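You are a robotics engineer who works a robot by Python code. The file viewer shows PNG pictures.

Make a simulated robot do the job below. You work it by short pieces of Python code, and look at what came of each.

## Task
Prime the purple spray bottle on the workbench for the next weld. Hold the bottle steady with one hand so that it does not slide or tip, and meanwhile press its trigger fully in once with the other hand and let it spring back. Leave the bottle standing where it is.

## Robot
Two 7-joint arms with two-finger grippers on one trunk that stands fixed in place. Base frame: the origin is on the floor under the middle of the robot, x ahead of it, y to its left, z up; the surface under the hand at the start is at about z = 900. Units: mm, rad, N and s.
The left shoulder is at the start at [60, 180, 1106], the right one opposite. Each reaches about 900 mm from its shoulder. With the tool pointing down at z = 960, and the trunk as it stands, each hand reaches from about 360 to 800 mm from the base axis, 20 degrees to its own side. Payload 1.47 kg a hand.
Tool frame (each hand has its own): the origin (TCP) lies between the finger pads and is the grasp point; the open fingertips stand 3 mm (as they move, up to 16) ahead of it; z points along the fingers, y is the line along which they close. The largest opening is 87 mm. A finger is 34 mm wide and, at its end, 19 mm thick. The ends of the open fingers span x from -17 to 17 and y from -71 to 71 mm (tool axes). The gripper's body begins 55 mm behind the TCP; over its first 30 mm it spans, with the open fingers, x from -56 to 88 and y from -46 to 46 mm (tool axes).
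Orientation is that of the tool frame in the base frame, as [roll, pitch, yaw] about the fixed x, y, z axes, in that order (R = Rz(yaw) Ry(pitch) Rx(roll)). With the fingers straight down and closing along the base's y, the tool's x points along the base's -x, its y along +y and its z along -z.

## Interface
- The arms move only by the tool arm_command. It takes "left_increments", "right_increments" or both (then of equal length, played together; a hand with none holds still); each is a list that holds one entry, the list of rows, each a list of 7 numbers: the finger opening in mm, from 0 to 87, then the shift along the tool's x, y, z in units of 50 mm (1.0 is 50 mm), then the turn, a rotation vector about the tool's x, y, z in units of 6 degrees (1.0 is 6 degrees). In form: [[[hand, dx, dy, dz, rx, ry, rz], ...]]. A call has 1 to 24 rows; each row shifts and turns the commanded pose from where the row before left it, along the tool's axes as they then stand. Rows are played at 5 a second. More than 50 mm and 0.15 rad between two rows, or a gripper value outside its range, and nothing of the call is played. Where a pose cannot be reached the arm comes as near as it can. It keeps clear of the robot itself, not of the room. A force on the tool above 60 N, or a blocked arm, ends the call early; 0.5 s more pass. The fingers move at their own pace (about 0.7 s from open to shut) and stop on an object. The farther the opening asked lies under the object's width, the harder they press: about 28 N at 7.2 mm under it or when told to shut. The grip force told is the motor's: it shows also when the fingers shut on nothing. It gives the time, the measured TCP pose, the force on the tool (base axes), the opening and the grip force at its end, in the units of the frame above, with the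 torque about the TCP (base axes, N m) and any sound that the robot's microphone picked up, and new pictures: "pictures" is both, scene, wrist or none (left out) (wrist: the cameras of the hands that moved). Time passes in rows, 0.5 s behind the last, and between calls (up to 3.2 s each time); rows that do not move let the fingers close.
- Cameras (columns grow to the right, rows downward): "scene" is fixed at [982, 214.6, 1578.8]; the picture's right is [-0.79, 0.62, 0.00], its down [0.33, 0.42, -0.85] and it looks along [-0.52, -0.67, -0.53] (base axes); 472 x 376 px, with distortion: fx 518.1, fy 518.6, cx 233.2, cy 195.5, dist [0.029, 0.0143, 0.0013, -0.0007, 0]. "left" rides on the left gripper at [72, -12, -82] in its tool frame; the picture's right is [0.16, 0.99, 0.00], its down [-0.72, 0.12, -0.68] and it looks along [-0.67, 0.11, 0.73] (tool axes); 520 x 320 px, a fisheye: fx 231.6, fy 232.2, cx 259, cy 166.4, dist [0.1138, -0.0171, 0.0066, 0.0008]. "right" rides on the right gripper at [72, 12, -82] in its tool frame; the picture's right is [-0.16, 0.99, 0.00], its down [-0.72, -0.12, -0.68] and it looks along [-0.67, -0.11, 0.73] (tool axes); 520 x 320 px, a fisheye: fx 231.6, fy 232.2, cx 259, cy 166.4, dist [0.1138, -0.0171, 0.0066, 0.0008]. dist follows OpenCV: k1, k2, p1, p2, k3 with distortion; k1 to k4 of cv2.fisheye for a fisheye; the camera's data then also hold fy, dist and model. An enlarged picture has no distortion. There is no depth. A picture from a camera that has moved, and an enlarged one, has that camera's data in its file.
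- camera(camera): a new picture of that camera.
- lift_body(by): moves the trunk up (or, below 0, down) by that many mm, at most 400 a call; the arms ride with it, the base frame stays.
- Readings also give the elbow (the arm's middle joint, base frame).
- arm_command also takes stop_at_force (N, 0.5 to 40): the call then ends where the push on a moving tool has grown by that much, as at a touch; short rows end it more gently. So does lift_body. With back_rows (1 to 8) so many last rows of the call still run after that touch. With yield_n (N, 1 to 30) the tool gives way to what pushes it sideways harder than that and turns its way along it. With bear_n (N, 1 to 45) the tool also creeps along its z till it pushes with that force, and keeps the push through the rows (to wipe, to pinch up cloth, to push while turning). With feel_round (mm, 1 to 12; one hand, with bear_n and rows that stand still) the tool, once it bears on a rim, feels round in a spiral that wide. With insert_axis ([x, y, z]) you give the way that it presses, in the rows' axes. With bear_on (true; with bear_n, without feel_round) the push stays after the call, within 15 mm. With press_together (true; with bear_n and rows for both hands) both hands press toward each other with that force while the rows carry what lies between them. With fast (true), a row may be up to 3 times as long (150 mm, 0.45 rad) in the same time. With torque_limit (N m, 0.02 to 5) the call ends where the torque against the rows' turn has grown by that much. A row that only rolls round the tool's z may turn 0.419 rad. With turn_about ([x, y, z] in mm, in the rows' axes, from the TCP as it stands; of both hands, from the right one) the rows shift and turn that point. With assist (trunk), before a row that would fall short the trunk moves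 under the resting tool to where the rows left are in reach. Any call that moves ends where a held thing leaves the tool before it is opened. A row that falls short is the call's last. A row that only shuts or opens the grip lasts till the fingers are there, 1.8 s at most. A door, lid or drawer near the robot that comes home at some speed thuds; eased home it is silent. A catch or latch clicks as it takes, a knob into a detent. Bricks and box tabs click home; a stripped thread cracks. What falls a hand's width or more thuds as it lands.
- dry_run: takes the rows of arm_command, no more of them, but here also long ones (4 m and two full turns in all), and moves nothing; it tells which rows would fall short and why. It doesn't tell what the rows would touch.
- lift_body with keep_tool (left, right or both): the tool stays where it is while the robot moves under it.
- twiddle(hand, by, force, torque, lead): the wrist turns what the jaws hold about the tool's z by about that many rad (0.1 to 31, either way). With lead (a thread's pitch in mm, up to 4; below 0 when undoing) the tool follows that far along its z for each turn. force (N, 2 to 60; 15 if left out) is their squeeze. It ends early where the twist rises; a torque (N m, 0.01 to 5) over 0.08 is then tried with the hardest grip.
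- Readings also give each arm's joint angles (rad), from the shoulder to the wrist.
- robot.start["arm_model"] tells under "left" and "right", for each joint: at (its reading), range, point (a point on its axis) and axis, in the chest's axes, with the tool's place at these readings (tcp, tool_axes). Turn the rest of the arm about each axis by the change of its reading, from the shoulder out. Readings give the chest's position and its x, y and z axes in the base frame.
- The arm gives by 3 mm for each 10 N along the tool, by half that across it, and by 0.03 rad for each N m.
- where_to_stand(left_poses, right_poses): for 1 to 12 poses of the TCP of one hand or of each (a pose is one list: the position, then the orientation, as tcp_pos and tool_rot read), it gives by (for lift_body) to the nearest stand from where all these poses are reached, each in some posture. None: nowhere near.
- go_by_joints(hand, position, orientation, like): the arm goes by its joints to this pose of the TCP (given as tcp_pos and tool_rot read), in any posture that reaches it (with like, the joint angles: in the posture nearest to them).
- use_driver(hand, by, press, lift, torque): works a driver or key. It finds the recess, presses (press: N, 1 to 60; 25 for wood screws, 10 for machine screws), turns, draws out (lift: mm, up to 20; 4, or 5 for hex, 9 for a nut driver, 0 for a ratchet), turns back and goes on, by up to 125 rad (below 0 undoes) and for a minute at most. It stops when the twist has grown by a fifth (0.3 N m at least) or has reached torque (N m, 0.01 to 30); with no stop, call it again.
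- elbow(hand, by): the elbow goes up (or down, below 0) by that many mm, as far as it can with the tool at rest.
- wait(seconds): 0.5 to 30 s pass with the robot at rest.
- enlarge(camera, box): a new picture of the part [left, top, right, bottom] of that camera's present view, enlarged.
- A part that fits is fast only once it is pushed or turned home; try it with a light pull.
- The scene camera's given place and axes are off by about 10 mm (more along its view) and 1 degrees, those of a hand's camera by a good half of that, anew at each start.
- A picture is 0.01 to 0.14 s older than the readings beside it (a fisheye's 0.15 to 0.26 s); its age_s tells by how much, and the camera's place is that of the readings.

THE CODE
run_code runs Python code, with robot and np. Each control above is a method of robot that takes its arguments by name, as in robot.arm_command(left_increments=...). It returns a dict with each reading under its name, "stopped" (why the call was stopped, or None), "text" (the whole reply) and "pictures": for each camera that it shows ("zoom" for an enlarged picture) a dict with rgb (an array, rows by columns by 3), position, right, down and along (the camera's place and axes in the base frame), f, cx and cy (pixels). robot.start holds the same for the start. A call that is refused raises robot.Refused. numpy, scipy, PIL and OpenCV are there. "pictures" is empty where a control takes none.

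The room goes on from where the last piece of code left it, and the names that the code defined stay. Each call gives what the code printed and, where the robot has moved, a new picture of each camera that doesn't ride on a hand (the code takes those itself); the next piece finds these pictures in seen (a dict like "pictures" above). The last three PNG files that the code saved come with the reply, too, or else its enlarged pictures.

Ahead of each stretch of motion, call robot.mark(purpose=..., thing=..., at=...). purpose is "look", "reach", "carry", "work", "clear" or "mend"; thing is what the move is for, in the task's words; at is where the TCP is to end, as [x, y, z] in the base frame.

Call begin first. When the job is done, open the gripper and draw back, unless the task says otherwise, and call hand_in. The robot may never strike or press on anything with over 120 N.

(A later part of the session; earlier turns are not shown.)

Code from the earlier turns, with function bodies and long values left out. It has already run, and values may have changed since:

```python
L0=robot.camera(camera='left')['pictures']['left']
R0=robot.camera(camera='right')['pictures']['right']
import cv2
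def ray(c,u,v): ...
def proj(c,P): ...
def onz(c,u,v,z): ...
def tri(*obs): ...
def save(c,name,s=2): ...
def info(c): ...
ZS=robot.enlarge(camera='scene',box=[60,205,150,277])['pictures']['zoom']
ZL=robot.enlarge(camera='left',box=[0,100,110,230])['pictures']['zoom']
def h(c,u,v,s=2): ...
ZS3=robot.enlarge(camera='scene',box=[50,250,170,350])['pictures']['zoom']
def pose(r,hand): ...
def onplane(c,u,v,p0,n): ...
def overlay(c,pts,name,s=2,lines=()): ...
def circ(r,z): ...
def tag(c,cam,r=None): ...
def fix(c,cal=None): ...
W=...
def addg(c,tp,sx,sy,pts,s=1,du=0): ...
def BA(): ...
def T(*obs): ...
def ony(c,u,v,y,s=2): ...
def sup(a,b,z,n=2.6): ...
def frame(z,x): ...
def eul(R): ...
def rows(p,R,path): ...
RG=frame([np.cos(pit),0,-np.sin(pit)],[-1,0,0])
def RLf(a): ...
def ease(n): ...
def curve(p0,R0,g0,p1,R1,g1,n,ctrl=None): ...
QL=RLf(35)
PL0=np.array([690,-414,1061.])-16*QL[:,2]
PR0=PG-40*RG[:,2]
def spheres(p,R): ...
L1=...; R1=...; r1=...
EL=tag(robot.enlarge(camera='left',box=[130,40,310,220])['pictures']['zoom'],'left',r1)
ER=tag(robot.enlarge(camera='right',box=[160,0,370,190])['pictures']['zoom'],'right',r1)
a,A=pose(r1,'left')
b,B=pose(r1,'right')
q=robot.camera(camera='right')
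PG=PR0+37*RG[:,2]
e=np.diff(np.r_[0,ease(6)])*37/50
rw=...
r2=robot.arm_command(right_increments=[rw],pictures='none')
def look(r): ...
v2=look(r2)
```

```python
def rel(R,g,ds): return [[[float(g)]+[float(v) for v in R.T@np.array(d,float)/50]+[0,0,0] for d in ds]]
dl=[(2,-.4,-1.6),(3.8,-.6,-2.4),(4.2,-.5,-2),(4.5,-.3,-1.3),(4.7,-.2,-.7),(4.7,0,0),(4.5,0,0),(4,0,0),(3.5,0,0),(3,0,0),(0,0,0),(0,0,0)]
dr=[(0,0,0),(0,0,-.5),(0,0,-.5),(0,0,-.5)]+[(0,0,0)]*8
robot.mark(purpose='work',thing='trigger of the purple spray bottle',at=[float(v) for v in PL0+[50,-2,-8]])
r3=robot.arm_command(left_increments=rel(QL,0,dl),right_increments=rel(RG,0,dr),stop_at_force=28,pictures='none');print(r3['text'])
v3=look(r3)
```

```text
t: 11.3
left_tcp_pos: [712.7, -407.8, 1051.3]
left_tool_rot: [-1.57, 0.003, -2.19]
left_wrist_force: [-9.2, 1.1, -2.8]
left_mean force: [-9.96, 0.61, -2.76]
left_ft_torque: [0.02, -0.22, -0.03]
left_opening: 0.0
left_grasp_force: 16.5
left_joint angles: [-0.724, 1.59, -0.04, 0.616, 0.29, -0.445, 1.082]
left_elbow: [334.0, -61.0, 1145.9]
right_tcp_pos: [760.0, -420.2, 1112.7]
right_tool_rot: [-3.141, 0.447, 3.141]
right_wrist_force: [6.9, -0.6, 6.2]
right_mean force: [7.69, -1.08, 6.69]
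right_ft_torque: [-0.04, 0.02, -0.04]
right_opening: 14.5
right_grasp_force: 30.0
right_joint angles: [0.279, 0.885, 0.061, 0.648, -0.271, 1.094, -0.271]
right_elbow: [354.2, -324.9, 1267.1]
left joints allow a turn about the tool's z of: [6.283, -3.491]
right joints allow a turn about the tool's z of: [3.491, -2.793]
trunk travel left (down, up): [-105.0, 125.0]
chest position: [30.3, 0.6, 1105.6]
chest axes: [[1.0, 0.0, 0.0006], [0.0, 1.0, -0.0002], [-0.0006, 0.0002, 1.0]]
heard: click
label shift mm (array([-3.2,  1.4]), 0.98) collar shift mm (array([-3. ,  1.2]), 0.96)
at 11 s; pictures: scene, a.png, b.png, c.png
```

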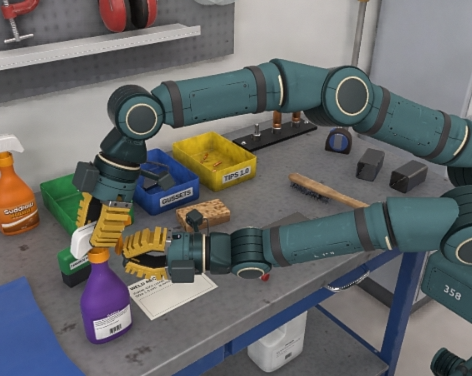

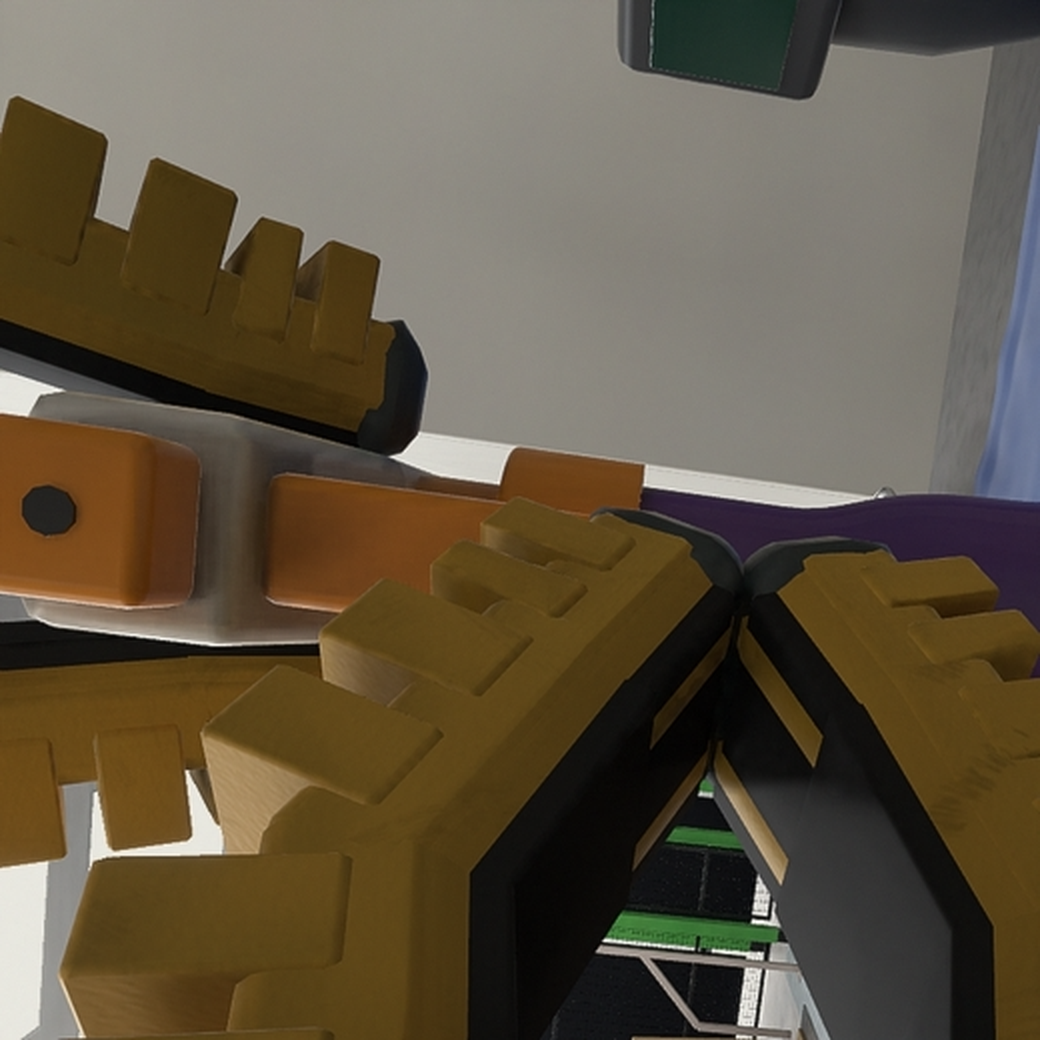

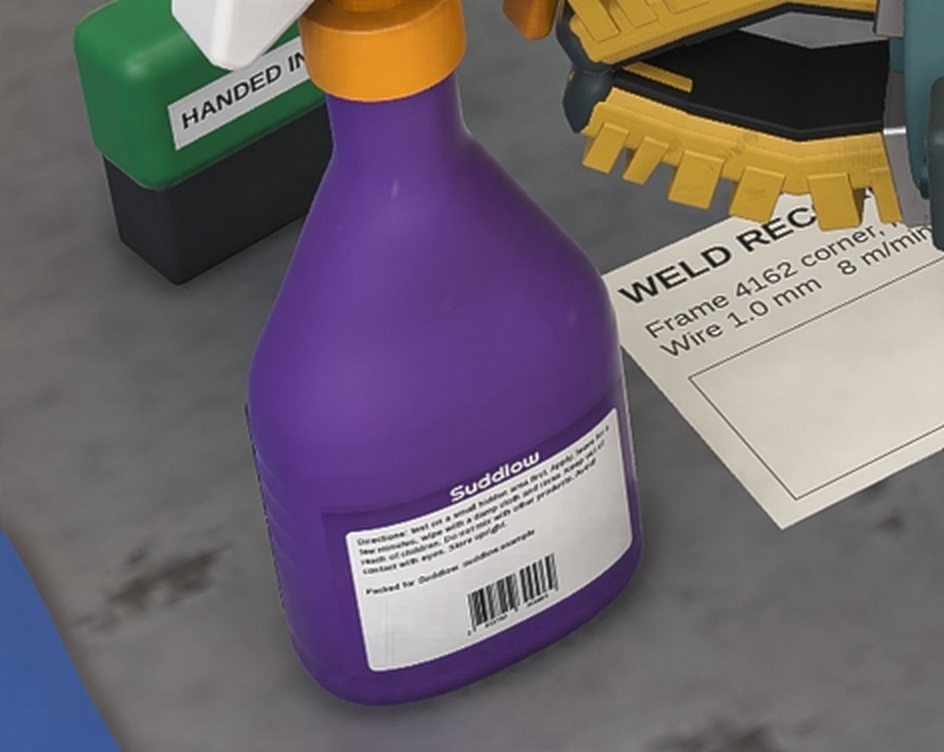

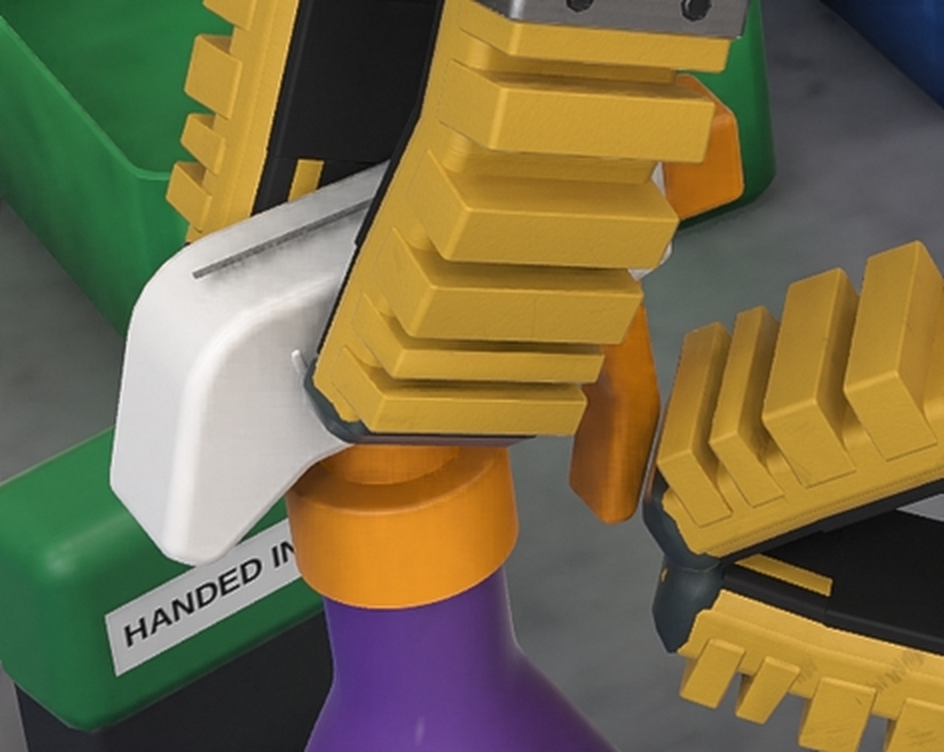

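```python
print('tip before',ony(v2[2],706,482,-413),'now',ony(v3[2],633,513,-413),'knee',ony(v2[2],711,370,-413),ony(v3[2],659,400,-413))
dl=[(.8,0,0),(1.2,0,0),(.8,0,0),(0,0,0),(0,0,0)]
dr=[(-.7,0,-.7),(-.8,0,-.6),(-.5,0,-.3),(0,0,0),(0,0,0)]
r4=robot.arm_command(left_increments=rel(QL,0,dl),right_increments=rel(RG,0,dr),pictures='none');print(r4['text'])
v4=look(r4)
```

```text
tip before [ 717.3 -413.  1056.8] now [ 729.9 -413.  1056.7] knee [ 714.3 -413.  1077.2] [ 723.4 -413.  1075.5]
t: 12.4
left_tcp_pos: [713.6, -408.6, 1050.8]
left_tool_rot: [-1.568, 0.003, -2.19]
left_wrist_force: [-11.2, 2.1, -1.5]
left_mean force: [-11.96, 2.35, -2.56]
left_ft_torque: [-0.05, -0.25, 0.02]
left_opening: 0.0
left_grasp_force: 15.2
left_joint angles: [-0.723, 1.602, -0.042, 0.593, 0.295, -0.435, 1.077]
left_elbow: [332.5, -61.9, 1139.2]
right_tcp_pos: [758.3, -420.0, 1112.6]
right_tool_rot: [-3.138, 0.453, 3.141]
right_wrist_force: [12.1, -1.2, 8.0]
right_mean force: [12.09, -1.96, 8.35]
right_ft_torque: [-0.02, -0.13, 0.0]
right_opening: 14.5
right_grasp_force: 29.7
right_joint angles: [0.279, 0.869, 0.059, 0.677, -0.272, 1.073, -0.267]
right_elbow: [349.9, -326.7, 1271.1]
left joints allow a turn about the tool's z of: [6.283, -3.491]
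right joints allow a turn about the tool's z of: [3.491, -2.793]
trunk travel left (down, up): [-105.0, 125.0]
chest position: [30.5, 0.7, 1105.6]
chest axes: [[1.0, 0.0, 0.0004], [0.0, 1.0, -0.0003], [-0.0004, 0.0003, 1.0]]
label shift mm (array([-2.8,  1.4]), 0.94) collar shift mm (array([-2.1,  0.9]), 0.97)
at 12 s; pictures: scene, a.png, b.png, c.png
```

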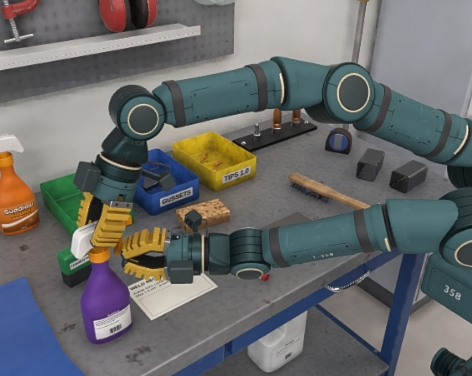

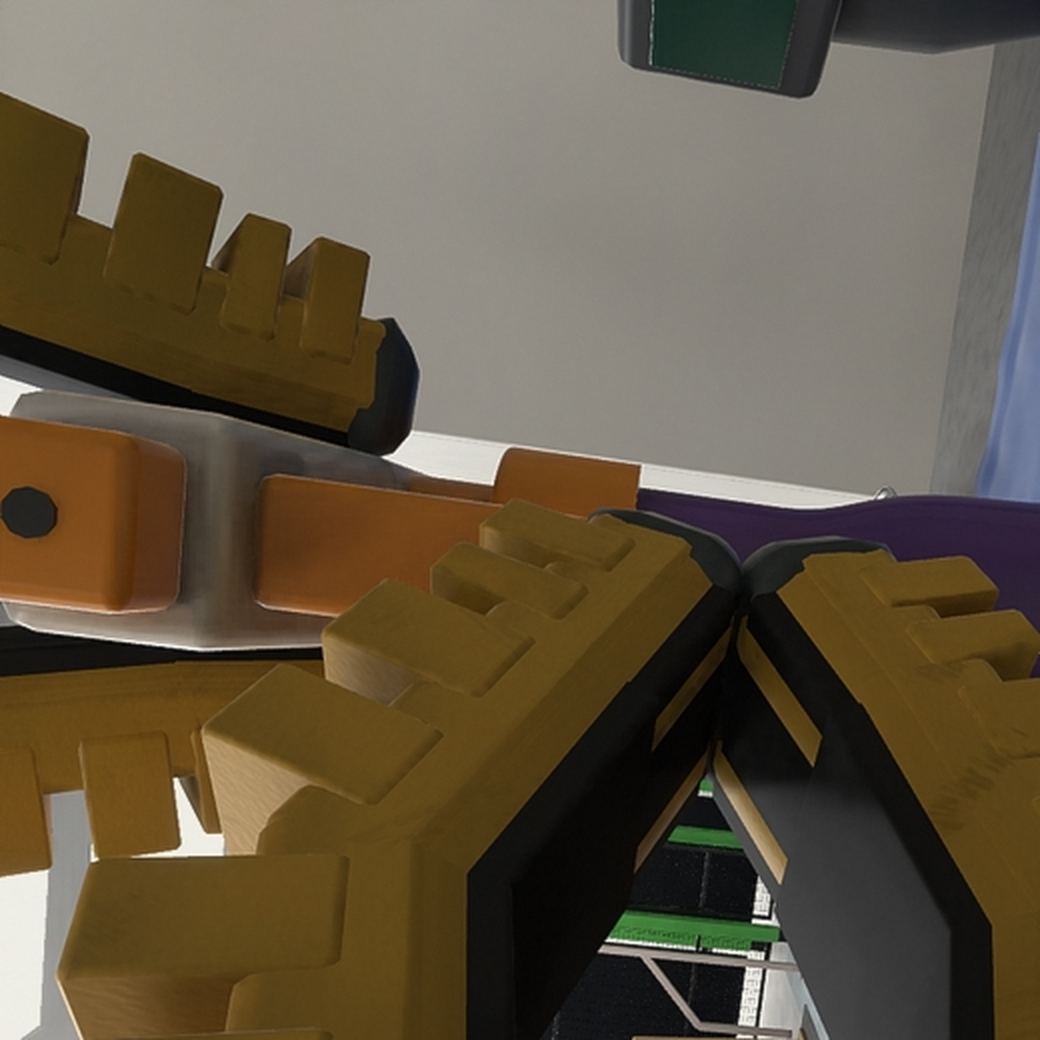

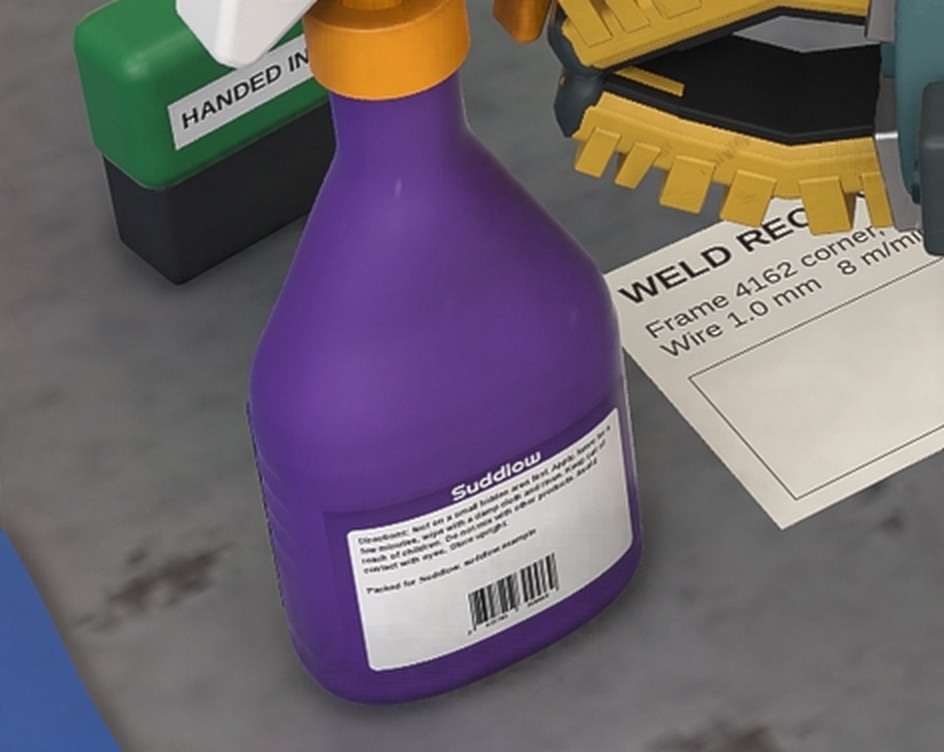

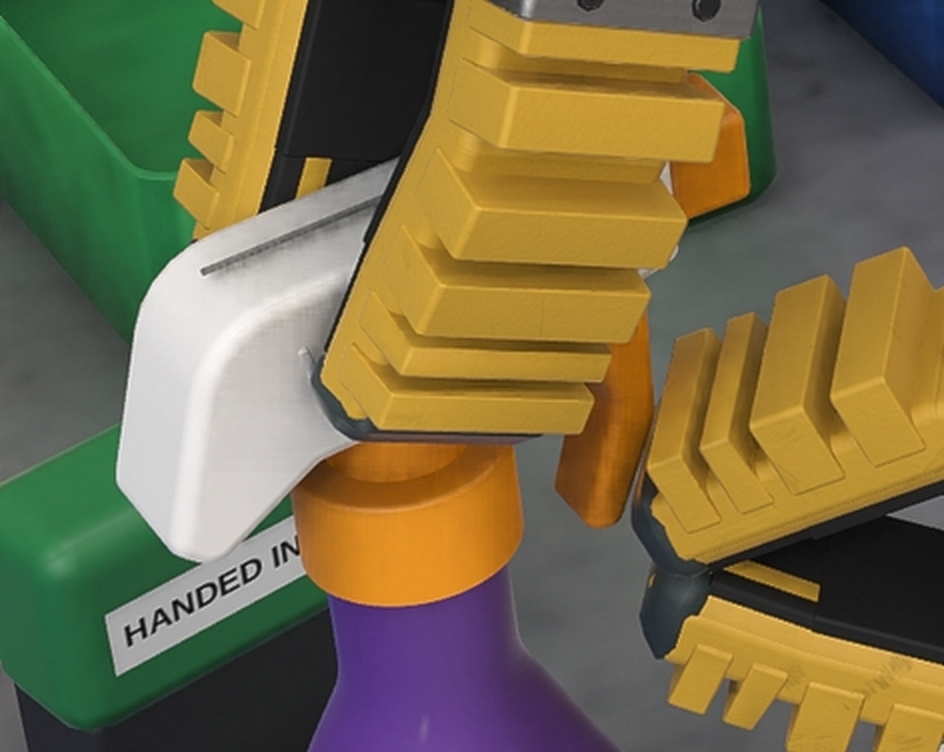

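```python
dl=[(1.2,0,0),(2,0,0),(1.3,0,0),(0,0,0),(0,0,0)]
dr=[(-.3,0,-.3),(-.3,0,-.3),(-.2,0,-.2),(0,0,0),(0,0,0)]
r5=robot.arm_command(left_increments=rel(QL,0,dl),right_increments=rel(RG,0,dr),pictures='none');print(r5['text'])
v5=look(r5)
```

```text
t: 13.5
left_tcp_pos: [717.2, -409.0, 1051.6]
left_tool_rot: [-1.568, 0.005, -2.193]
left_wrist_force: [-16.9, 3.7, -4.3]
left_mean force: [-16.89, 3.9, -4.37]
left_ft_torque: [-0.07, -0.3, -0.03]
left_opening: 0.0
left_grasp_force: 14.0
left_joint angles: [-0.719, 1.625, -0.042, 0.545, 0.298, -0.41, 1.07]
left_elbow: [333.2, -63.3, 1132.5]
right_tcp_pos: [757.8, -420.0, 1112.7]
right_tool_rot: [-3.137, 0.454, -3.141]
right_wrist_force: [16.2, -2.8, 8.7]
right_mean force: [15.62, -2.89, 9.72]
right_ft_torque: [-0.05, -0.14, -0.01]
right_opening: 14.3
right_grasp_force: 29.4
right_joint angles: [0.279, 0.864, 0.059, 0.689, -0.274, 1.065, -0.265]
right_elbow: [346.6, -330.1, 1271.9]
left joints allow a turn about the tool's z of: [6.283, -3.491]
right joints allow a turn about the tool's z of: [3.491, -2.793]
trunk travel left (down, up): [-105.0, 125.0]
chest position: [30.5, 0.6, 1105.5]
chest axes: [[1.0, 0.0, 0.0004], [0.0, 1.0, -0.0002], [-0.0004, 0.0002, 1.0]]
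label shift mm (array([-2.8,  0.9]), 0.96) collar shift mm (array([-1.8,  0.6]), 0.96)
at 14 s; pictures: scene, a.png, b.png, c.png
```

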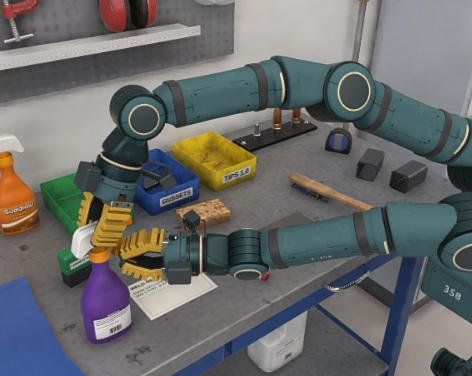

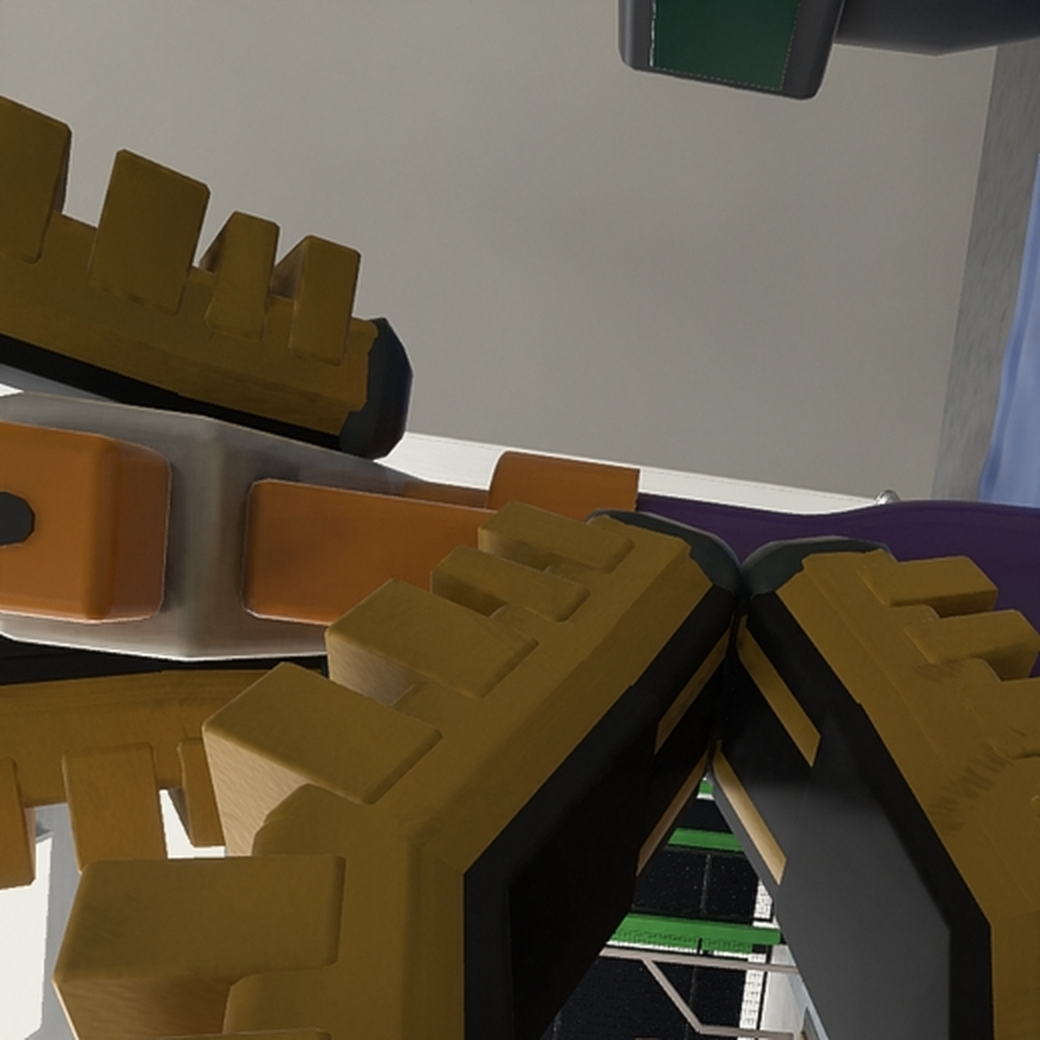

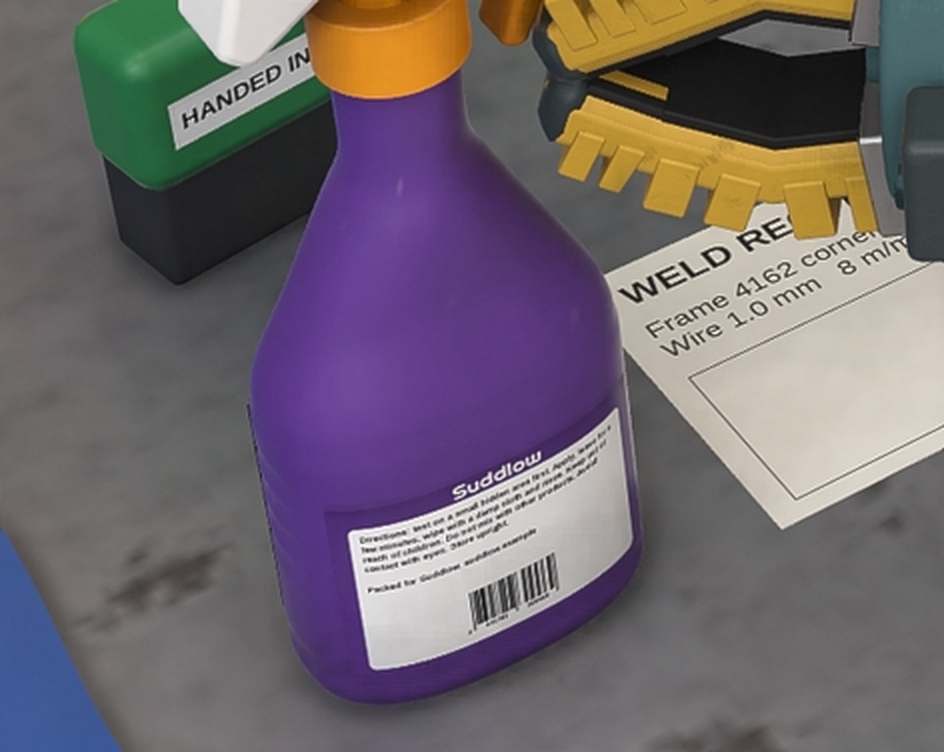

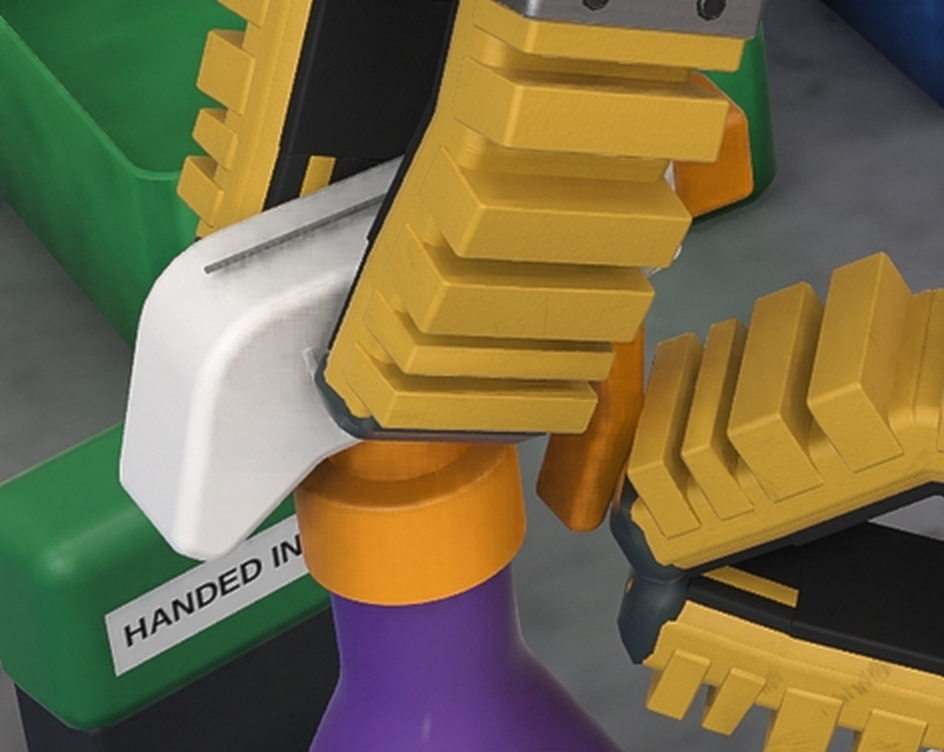

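```python
dl=[(1,0,0),(1.4,0,0),(1,0,0),(0,0,0),(0,0,0)]
r6=robot.arm_command(left_increments=rel(QL,0,dl),pictures='none');print(r6['text'])
v6=look(r6)
```

```text
t: 14.6
left_tcp_pos: [718.6, -408.6, 1050.8]
left_tool_rot: [-1.563, 0.007, -2.194]
left_wrist_force: [-22.8, 6.7, -3.7]
left_mean force: [-23.53, 5.8, -3.49]
left_ft_torque: [-0.09, -0.47, -0.09]
left_opening: 0.0
left_grasp_force: 12.0
left_joint angles: [-0.717, 1.641, -0.044, 0.511, 0.297, -0.394, 1.068]
left_elbow: [333.9, -63.3, 1124.8]
right_tcp_pos: [758.4, -420.1, 1112.7]
right_tool_rot: [-3.136, 0.455, -3.141]
right_wrist_force: [21.6, -5.2, 9.3]
right_mean force: [21.16, -4.83, 9.23]
right_ft_torque: [-0.09, -0.06, 0.01]
right_opening: 14.3
right_grasp_force: 28.6
right_joint angles: [0.279, 0.869, 0.058, 0.679, -0.276, 1.07, -0.265]
right_elbow: [348.7, -329.0, 1269.1]
left joints allow a turn about the tool's z of: [6.283, -3.491]
trunk travel left (down, up): [-105.0, 125.0]
chest position: [30.3, 0.8, 1105.6]
chest axes: [[1.0, 0.0, 0.0006], [0.0, 1.0, -0.0004], [-0.0006, 0.0004, 1.0]]
label shift mm (array([-2.8,  1.4]), 0.95) collar shift mm (array([-2.4,  0.9]), 0.97)
at 17 s; pictures: scene, a.png, b.png, c.png
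```

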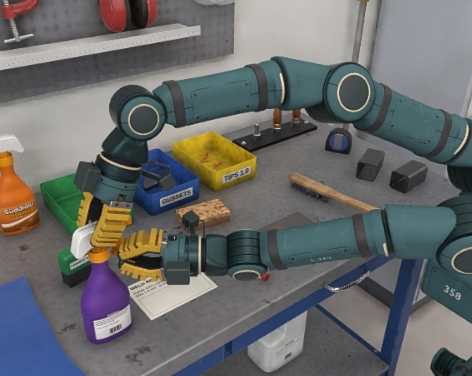

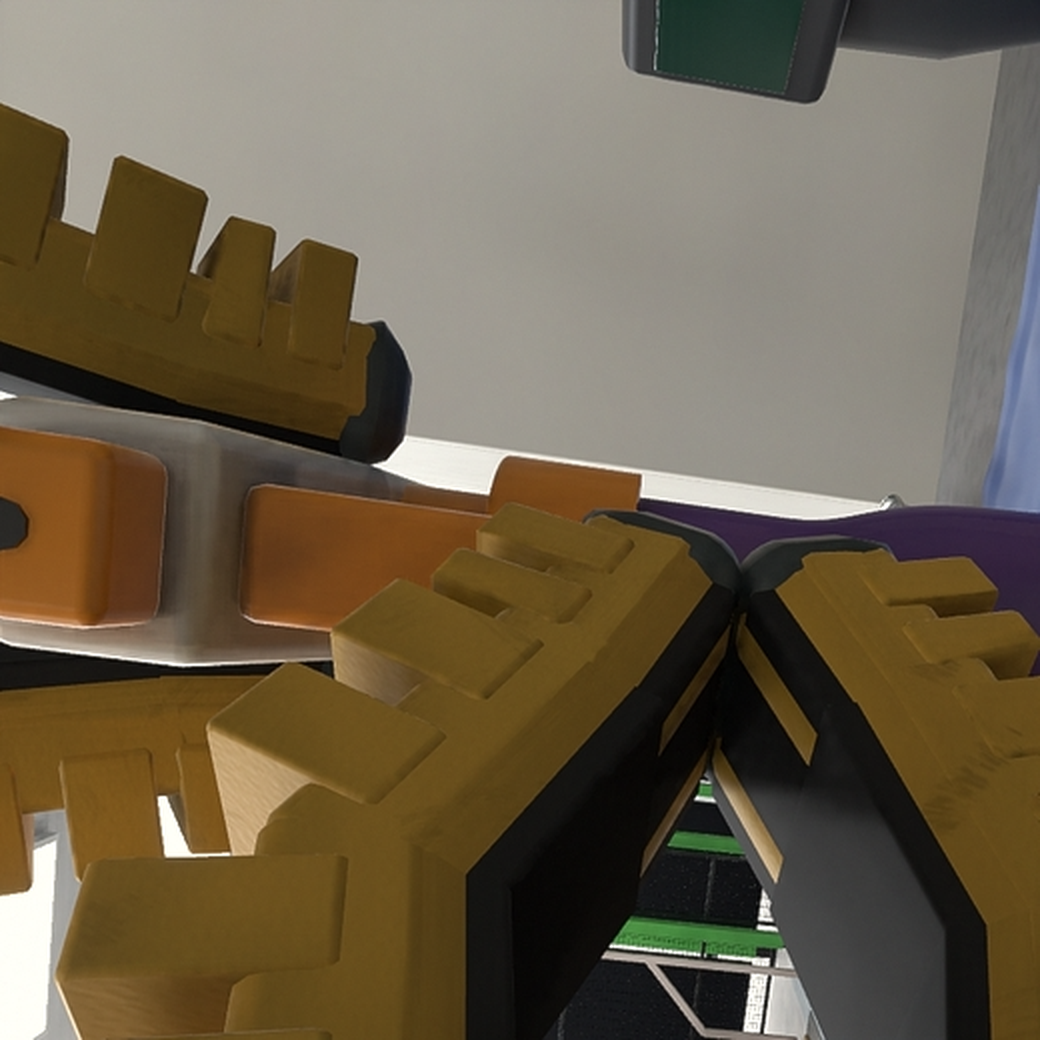

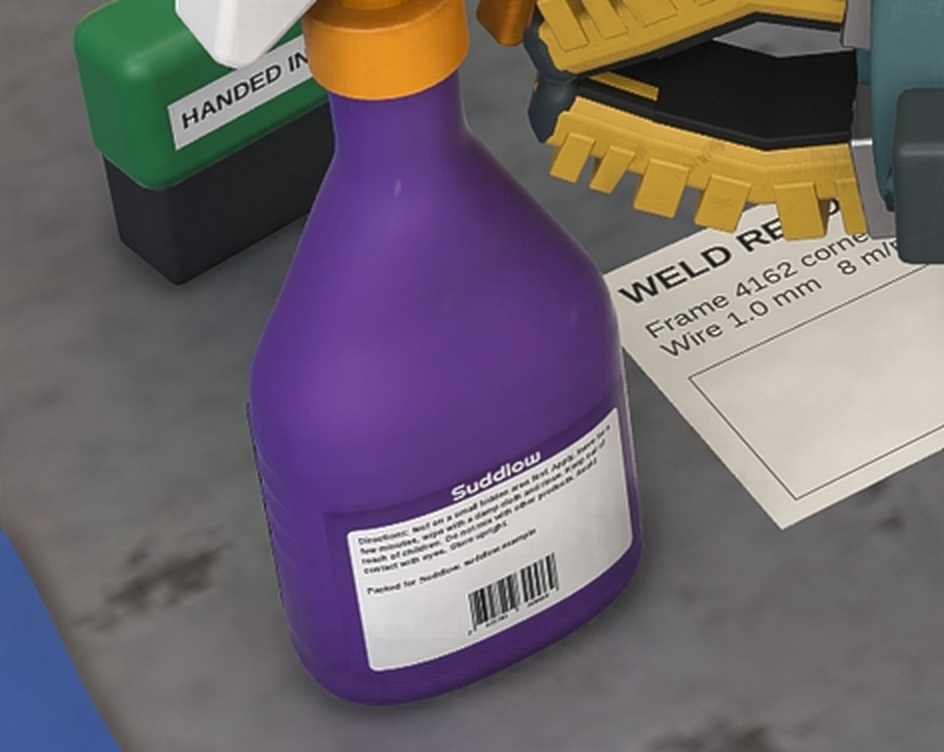

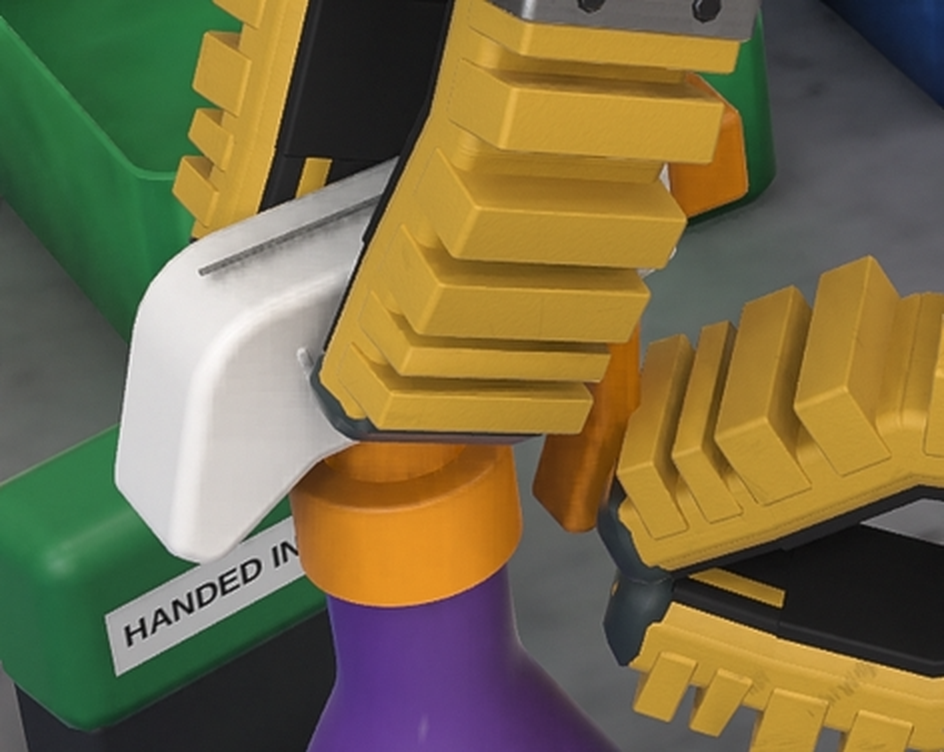

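```python
dl=[(-2.5,0,0),(-4,0,0),(-5.5,0,0),(-7,0,0),(-10,2,0),(-15,7,1),(-19,14,2),(-20,18,3),(-18,18,3),(-12,13,2),(-5,6,1)]
dr=[(.9,0,.2),(1.2,0,.4),(1.1,0,.5),(.8,0,.5)]+[(0,0,0)]*7
rl=rel(QL,0,dl)
for i,g in zip((7,8,9,10),(25,50,75,87)): rl[0][i][0]=g
robot.mark(purpose='clear',thing='trigger of the purple spray bottle',at=[float(v) for v in np.array(r6['left_tcp_pos'])+np.sum(dl,0)+[4,0,0]])
r7=robot.arm_command(left_increments=rl,right_increments=rel(RG,0,dr),pictures='none');print(r7['text'])
v7=look(r7)
```

```text
t: 19.5
left_tcp_pos: [607.8, -328.6, 1065.1]
left_tool_rot: [-1.569, -0.001, -2.184]
left_wrist_force: [-1.3, -0.1, -1.1]
left_ft_torque: [0.01, 0.0, 0.02]
left_opening: 86.9
left_grasp_force: 0.0
left_joint angles: [-0.757, 1.162, -0.019, 1.524, 0.201, -0.923, 1.21]
left_elbow: [313.6, -9.8, 1292.1]
right_tcp_pos: [759.9, -420.7, 1111.7]
right_tool_rot: [-3.137, 0.447, -3.141]
right_wrist_force: [1.3, 0.1, 7.1]
right_ft_torque: [0.01, -0.16, 0.01]
right_opening: 14.9
right_grasp_force: 30.1
right_joint angles: [0.279, 0.878, 0.058, 0.663, -0.274, 1.084, -0.269]
right_elbow: [352.6, -326.6, 1269.6]
left joints allow a turn about the tool's z of: [2.269, -3.491]
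right joints allow a turn about the tool's z of: [3.491, -2.793]
trunk travel left (down, up): [-105.0, 125.0]
chest position: [30.5, 0.6, 1106.1]
chest axes: [[1.0, 0.0, 0.0004], [0.0, 1.0, -0.0002], [-0.0004, 0.0002, 1.0]]
label shift mm (array([-2.8,  1.4]), 0.96) collar shift mm (array([-2.7,  1.2]), 0.97)
at 20 s; pictures: scene, a.png, b.png, c.png
```

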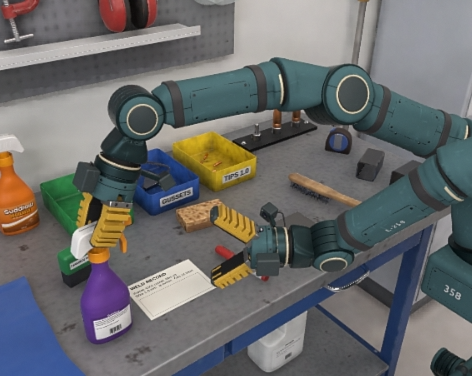

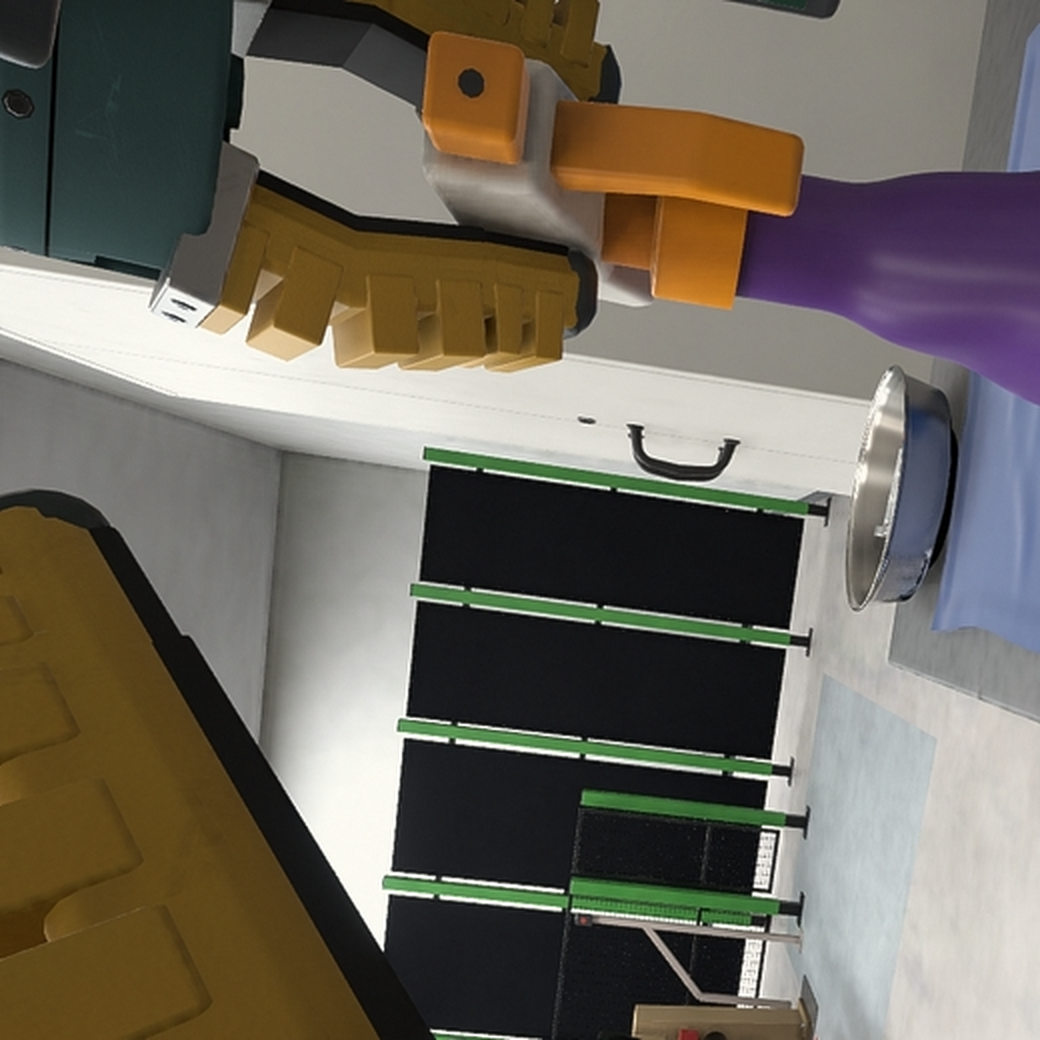

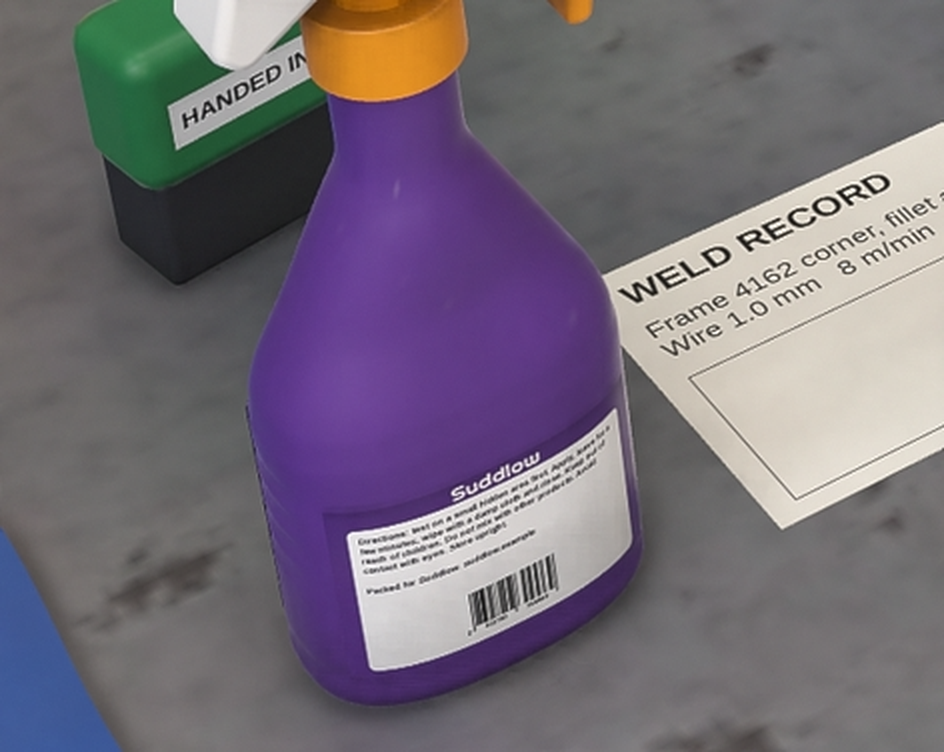

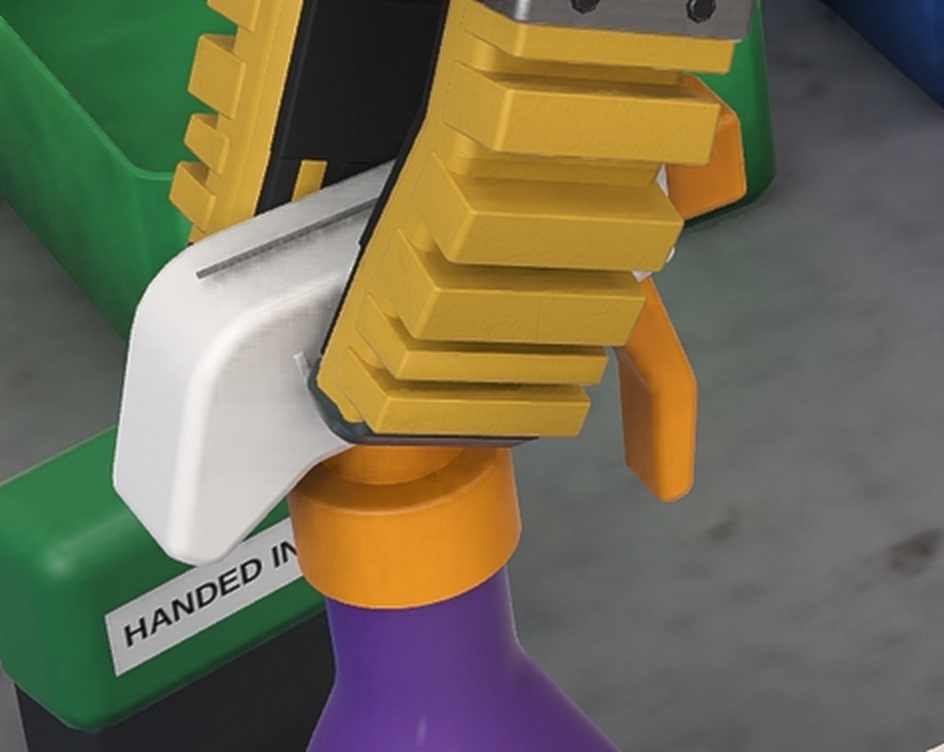

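```python
b,B=pose(r7,'right')
end=b-95*B[:,2]+[-45,0,0]
path=[(45,b-1*B[:,2],B),(70,b-2*B[:,2],B),(87,b-3*B[:,2],B)]+curve(b-3*B[:,2],B,87,end,B,87,8,ctrl=b-65*B[:,2])
rw=rows(b,B,path);rw[0]=[[45,0,0,0,0,0,0]]+rw[0][1:]
robot.mark(purpose='clear',thing='purple spray bottle',at=[float(v) for v in end])
r8=robot.arm_command(right_increments=rw,pictures='none');print(r8['text'])
v8=look(r8)
```

```text
t: 23.2
left_tcp_pos: [607.8, -327.4, 1064.7]
left_tool_rot: [-1.569, -0.001, -2.184]
left_wrist_force: [0.3, -0.2, 1.7]
left_ft_torque: [-0.04, 0.04, 0.01]
left_opening: 86.9
left_grasp_force: 0.1
left_joint angles: [-0.759, 1.162, -0.019, 1.522, 0.201, -0.923, 1.21]
left_elbow: [315.7, -10.8, 1290.1]
right_tcp_pos: [676.5, -419.1, 1194.1]
right_tool_rot: [3.14, 0.439, 3.138]
right_wrist_force: [0.0, 0.2, 0.2]
right_ft_torque: [0.02, 0.03, 0.04]
right_opening: 87.4
right_grasp_force: 0.1
right_joint angles: [0.279, 0.522, 0.054, 1.068, -0.264, 1.045, -0.243]
right_elbow: [267.1, -335.2, 1364.3]
right joints allow a turn about the tool's z of: [3.491, -2.967]
trunk travel left (down, up): [-105.0, 125.0]
chest position: [29.3, -0.3, 1106.1]
chest axes: [[1.0, 0.0, -0.0001], [0.0, 1.0, 0.0], [0.0001, 0.0, 1.0]]
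label shift mm (array([-3.2,  1.4]), 0.96) collar shift mm (array([-2.7,  1.2]), 0.97)
at 23 s; pictures: scene, a.png, b.png, c.png
```

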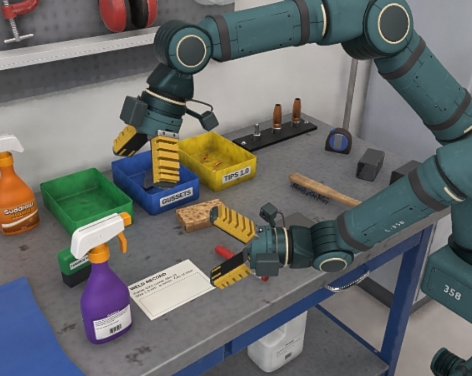

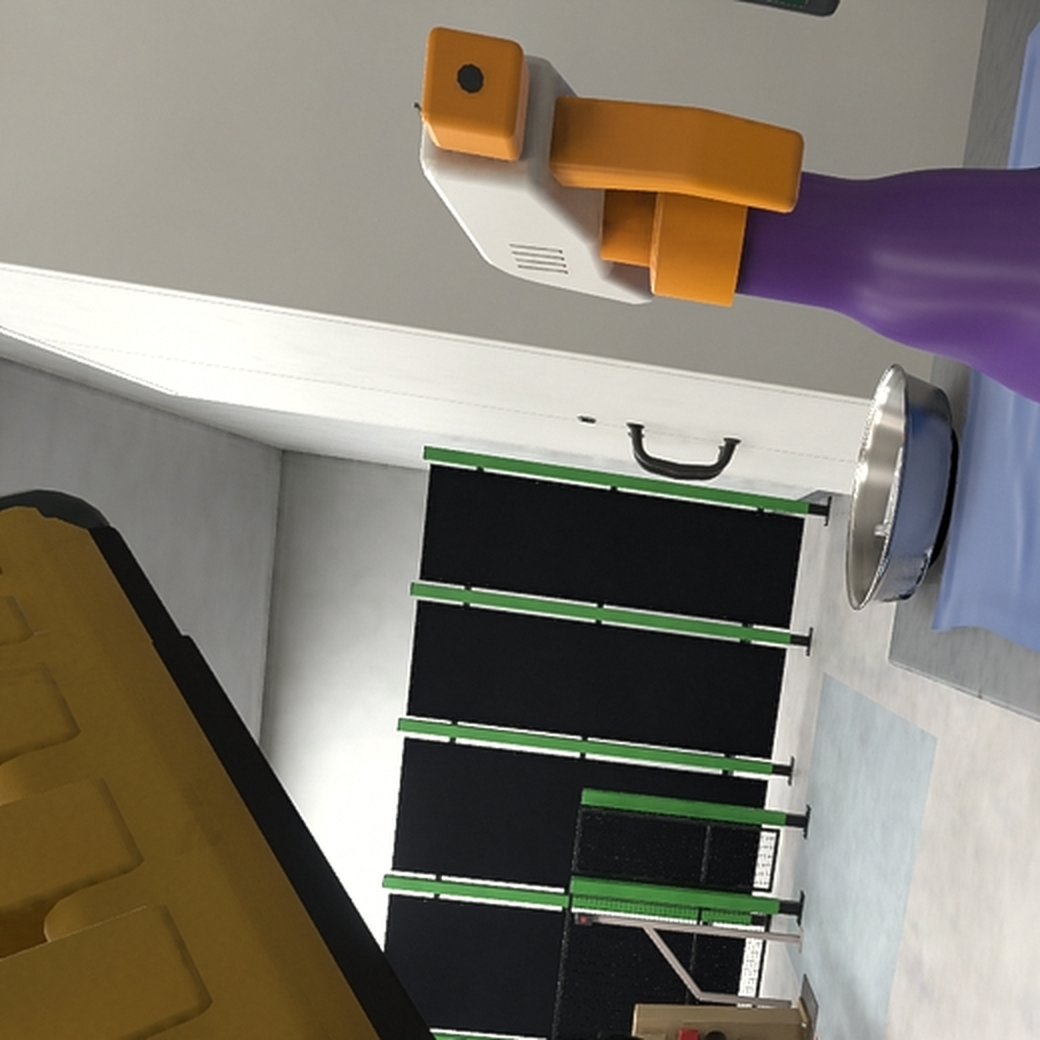

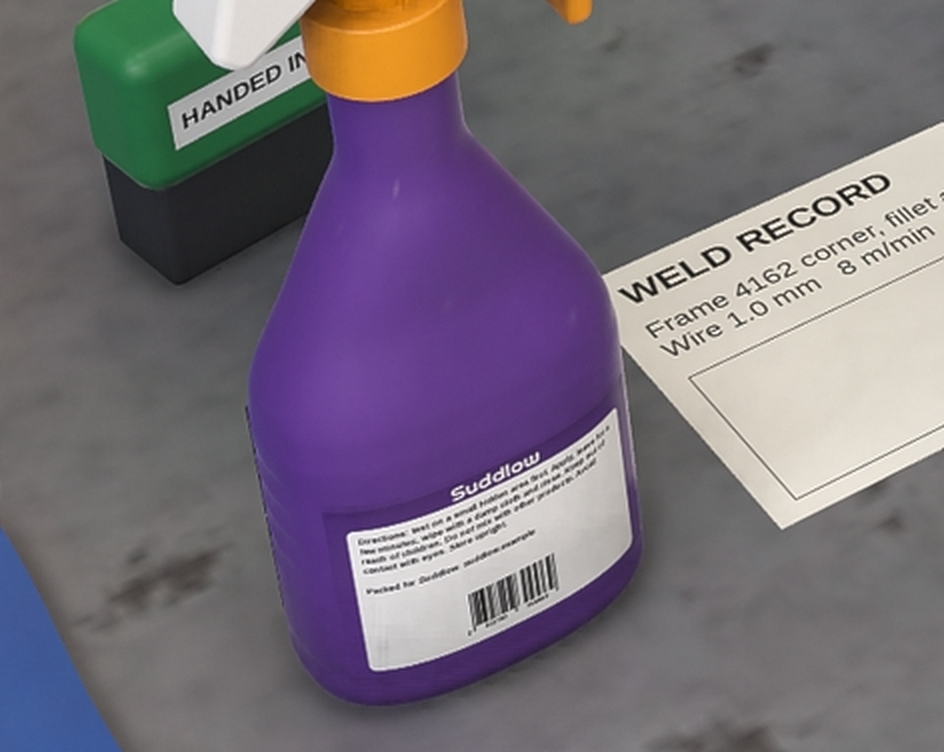

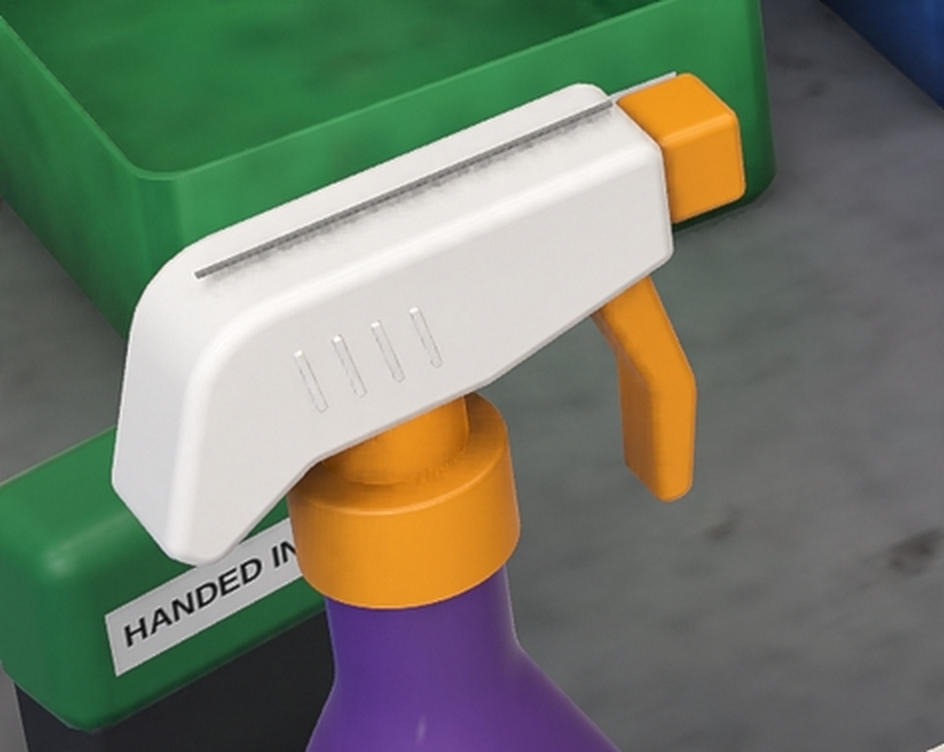

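Request:
hand_in()

```text
Handed in.
```

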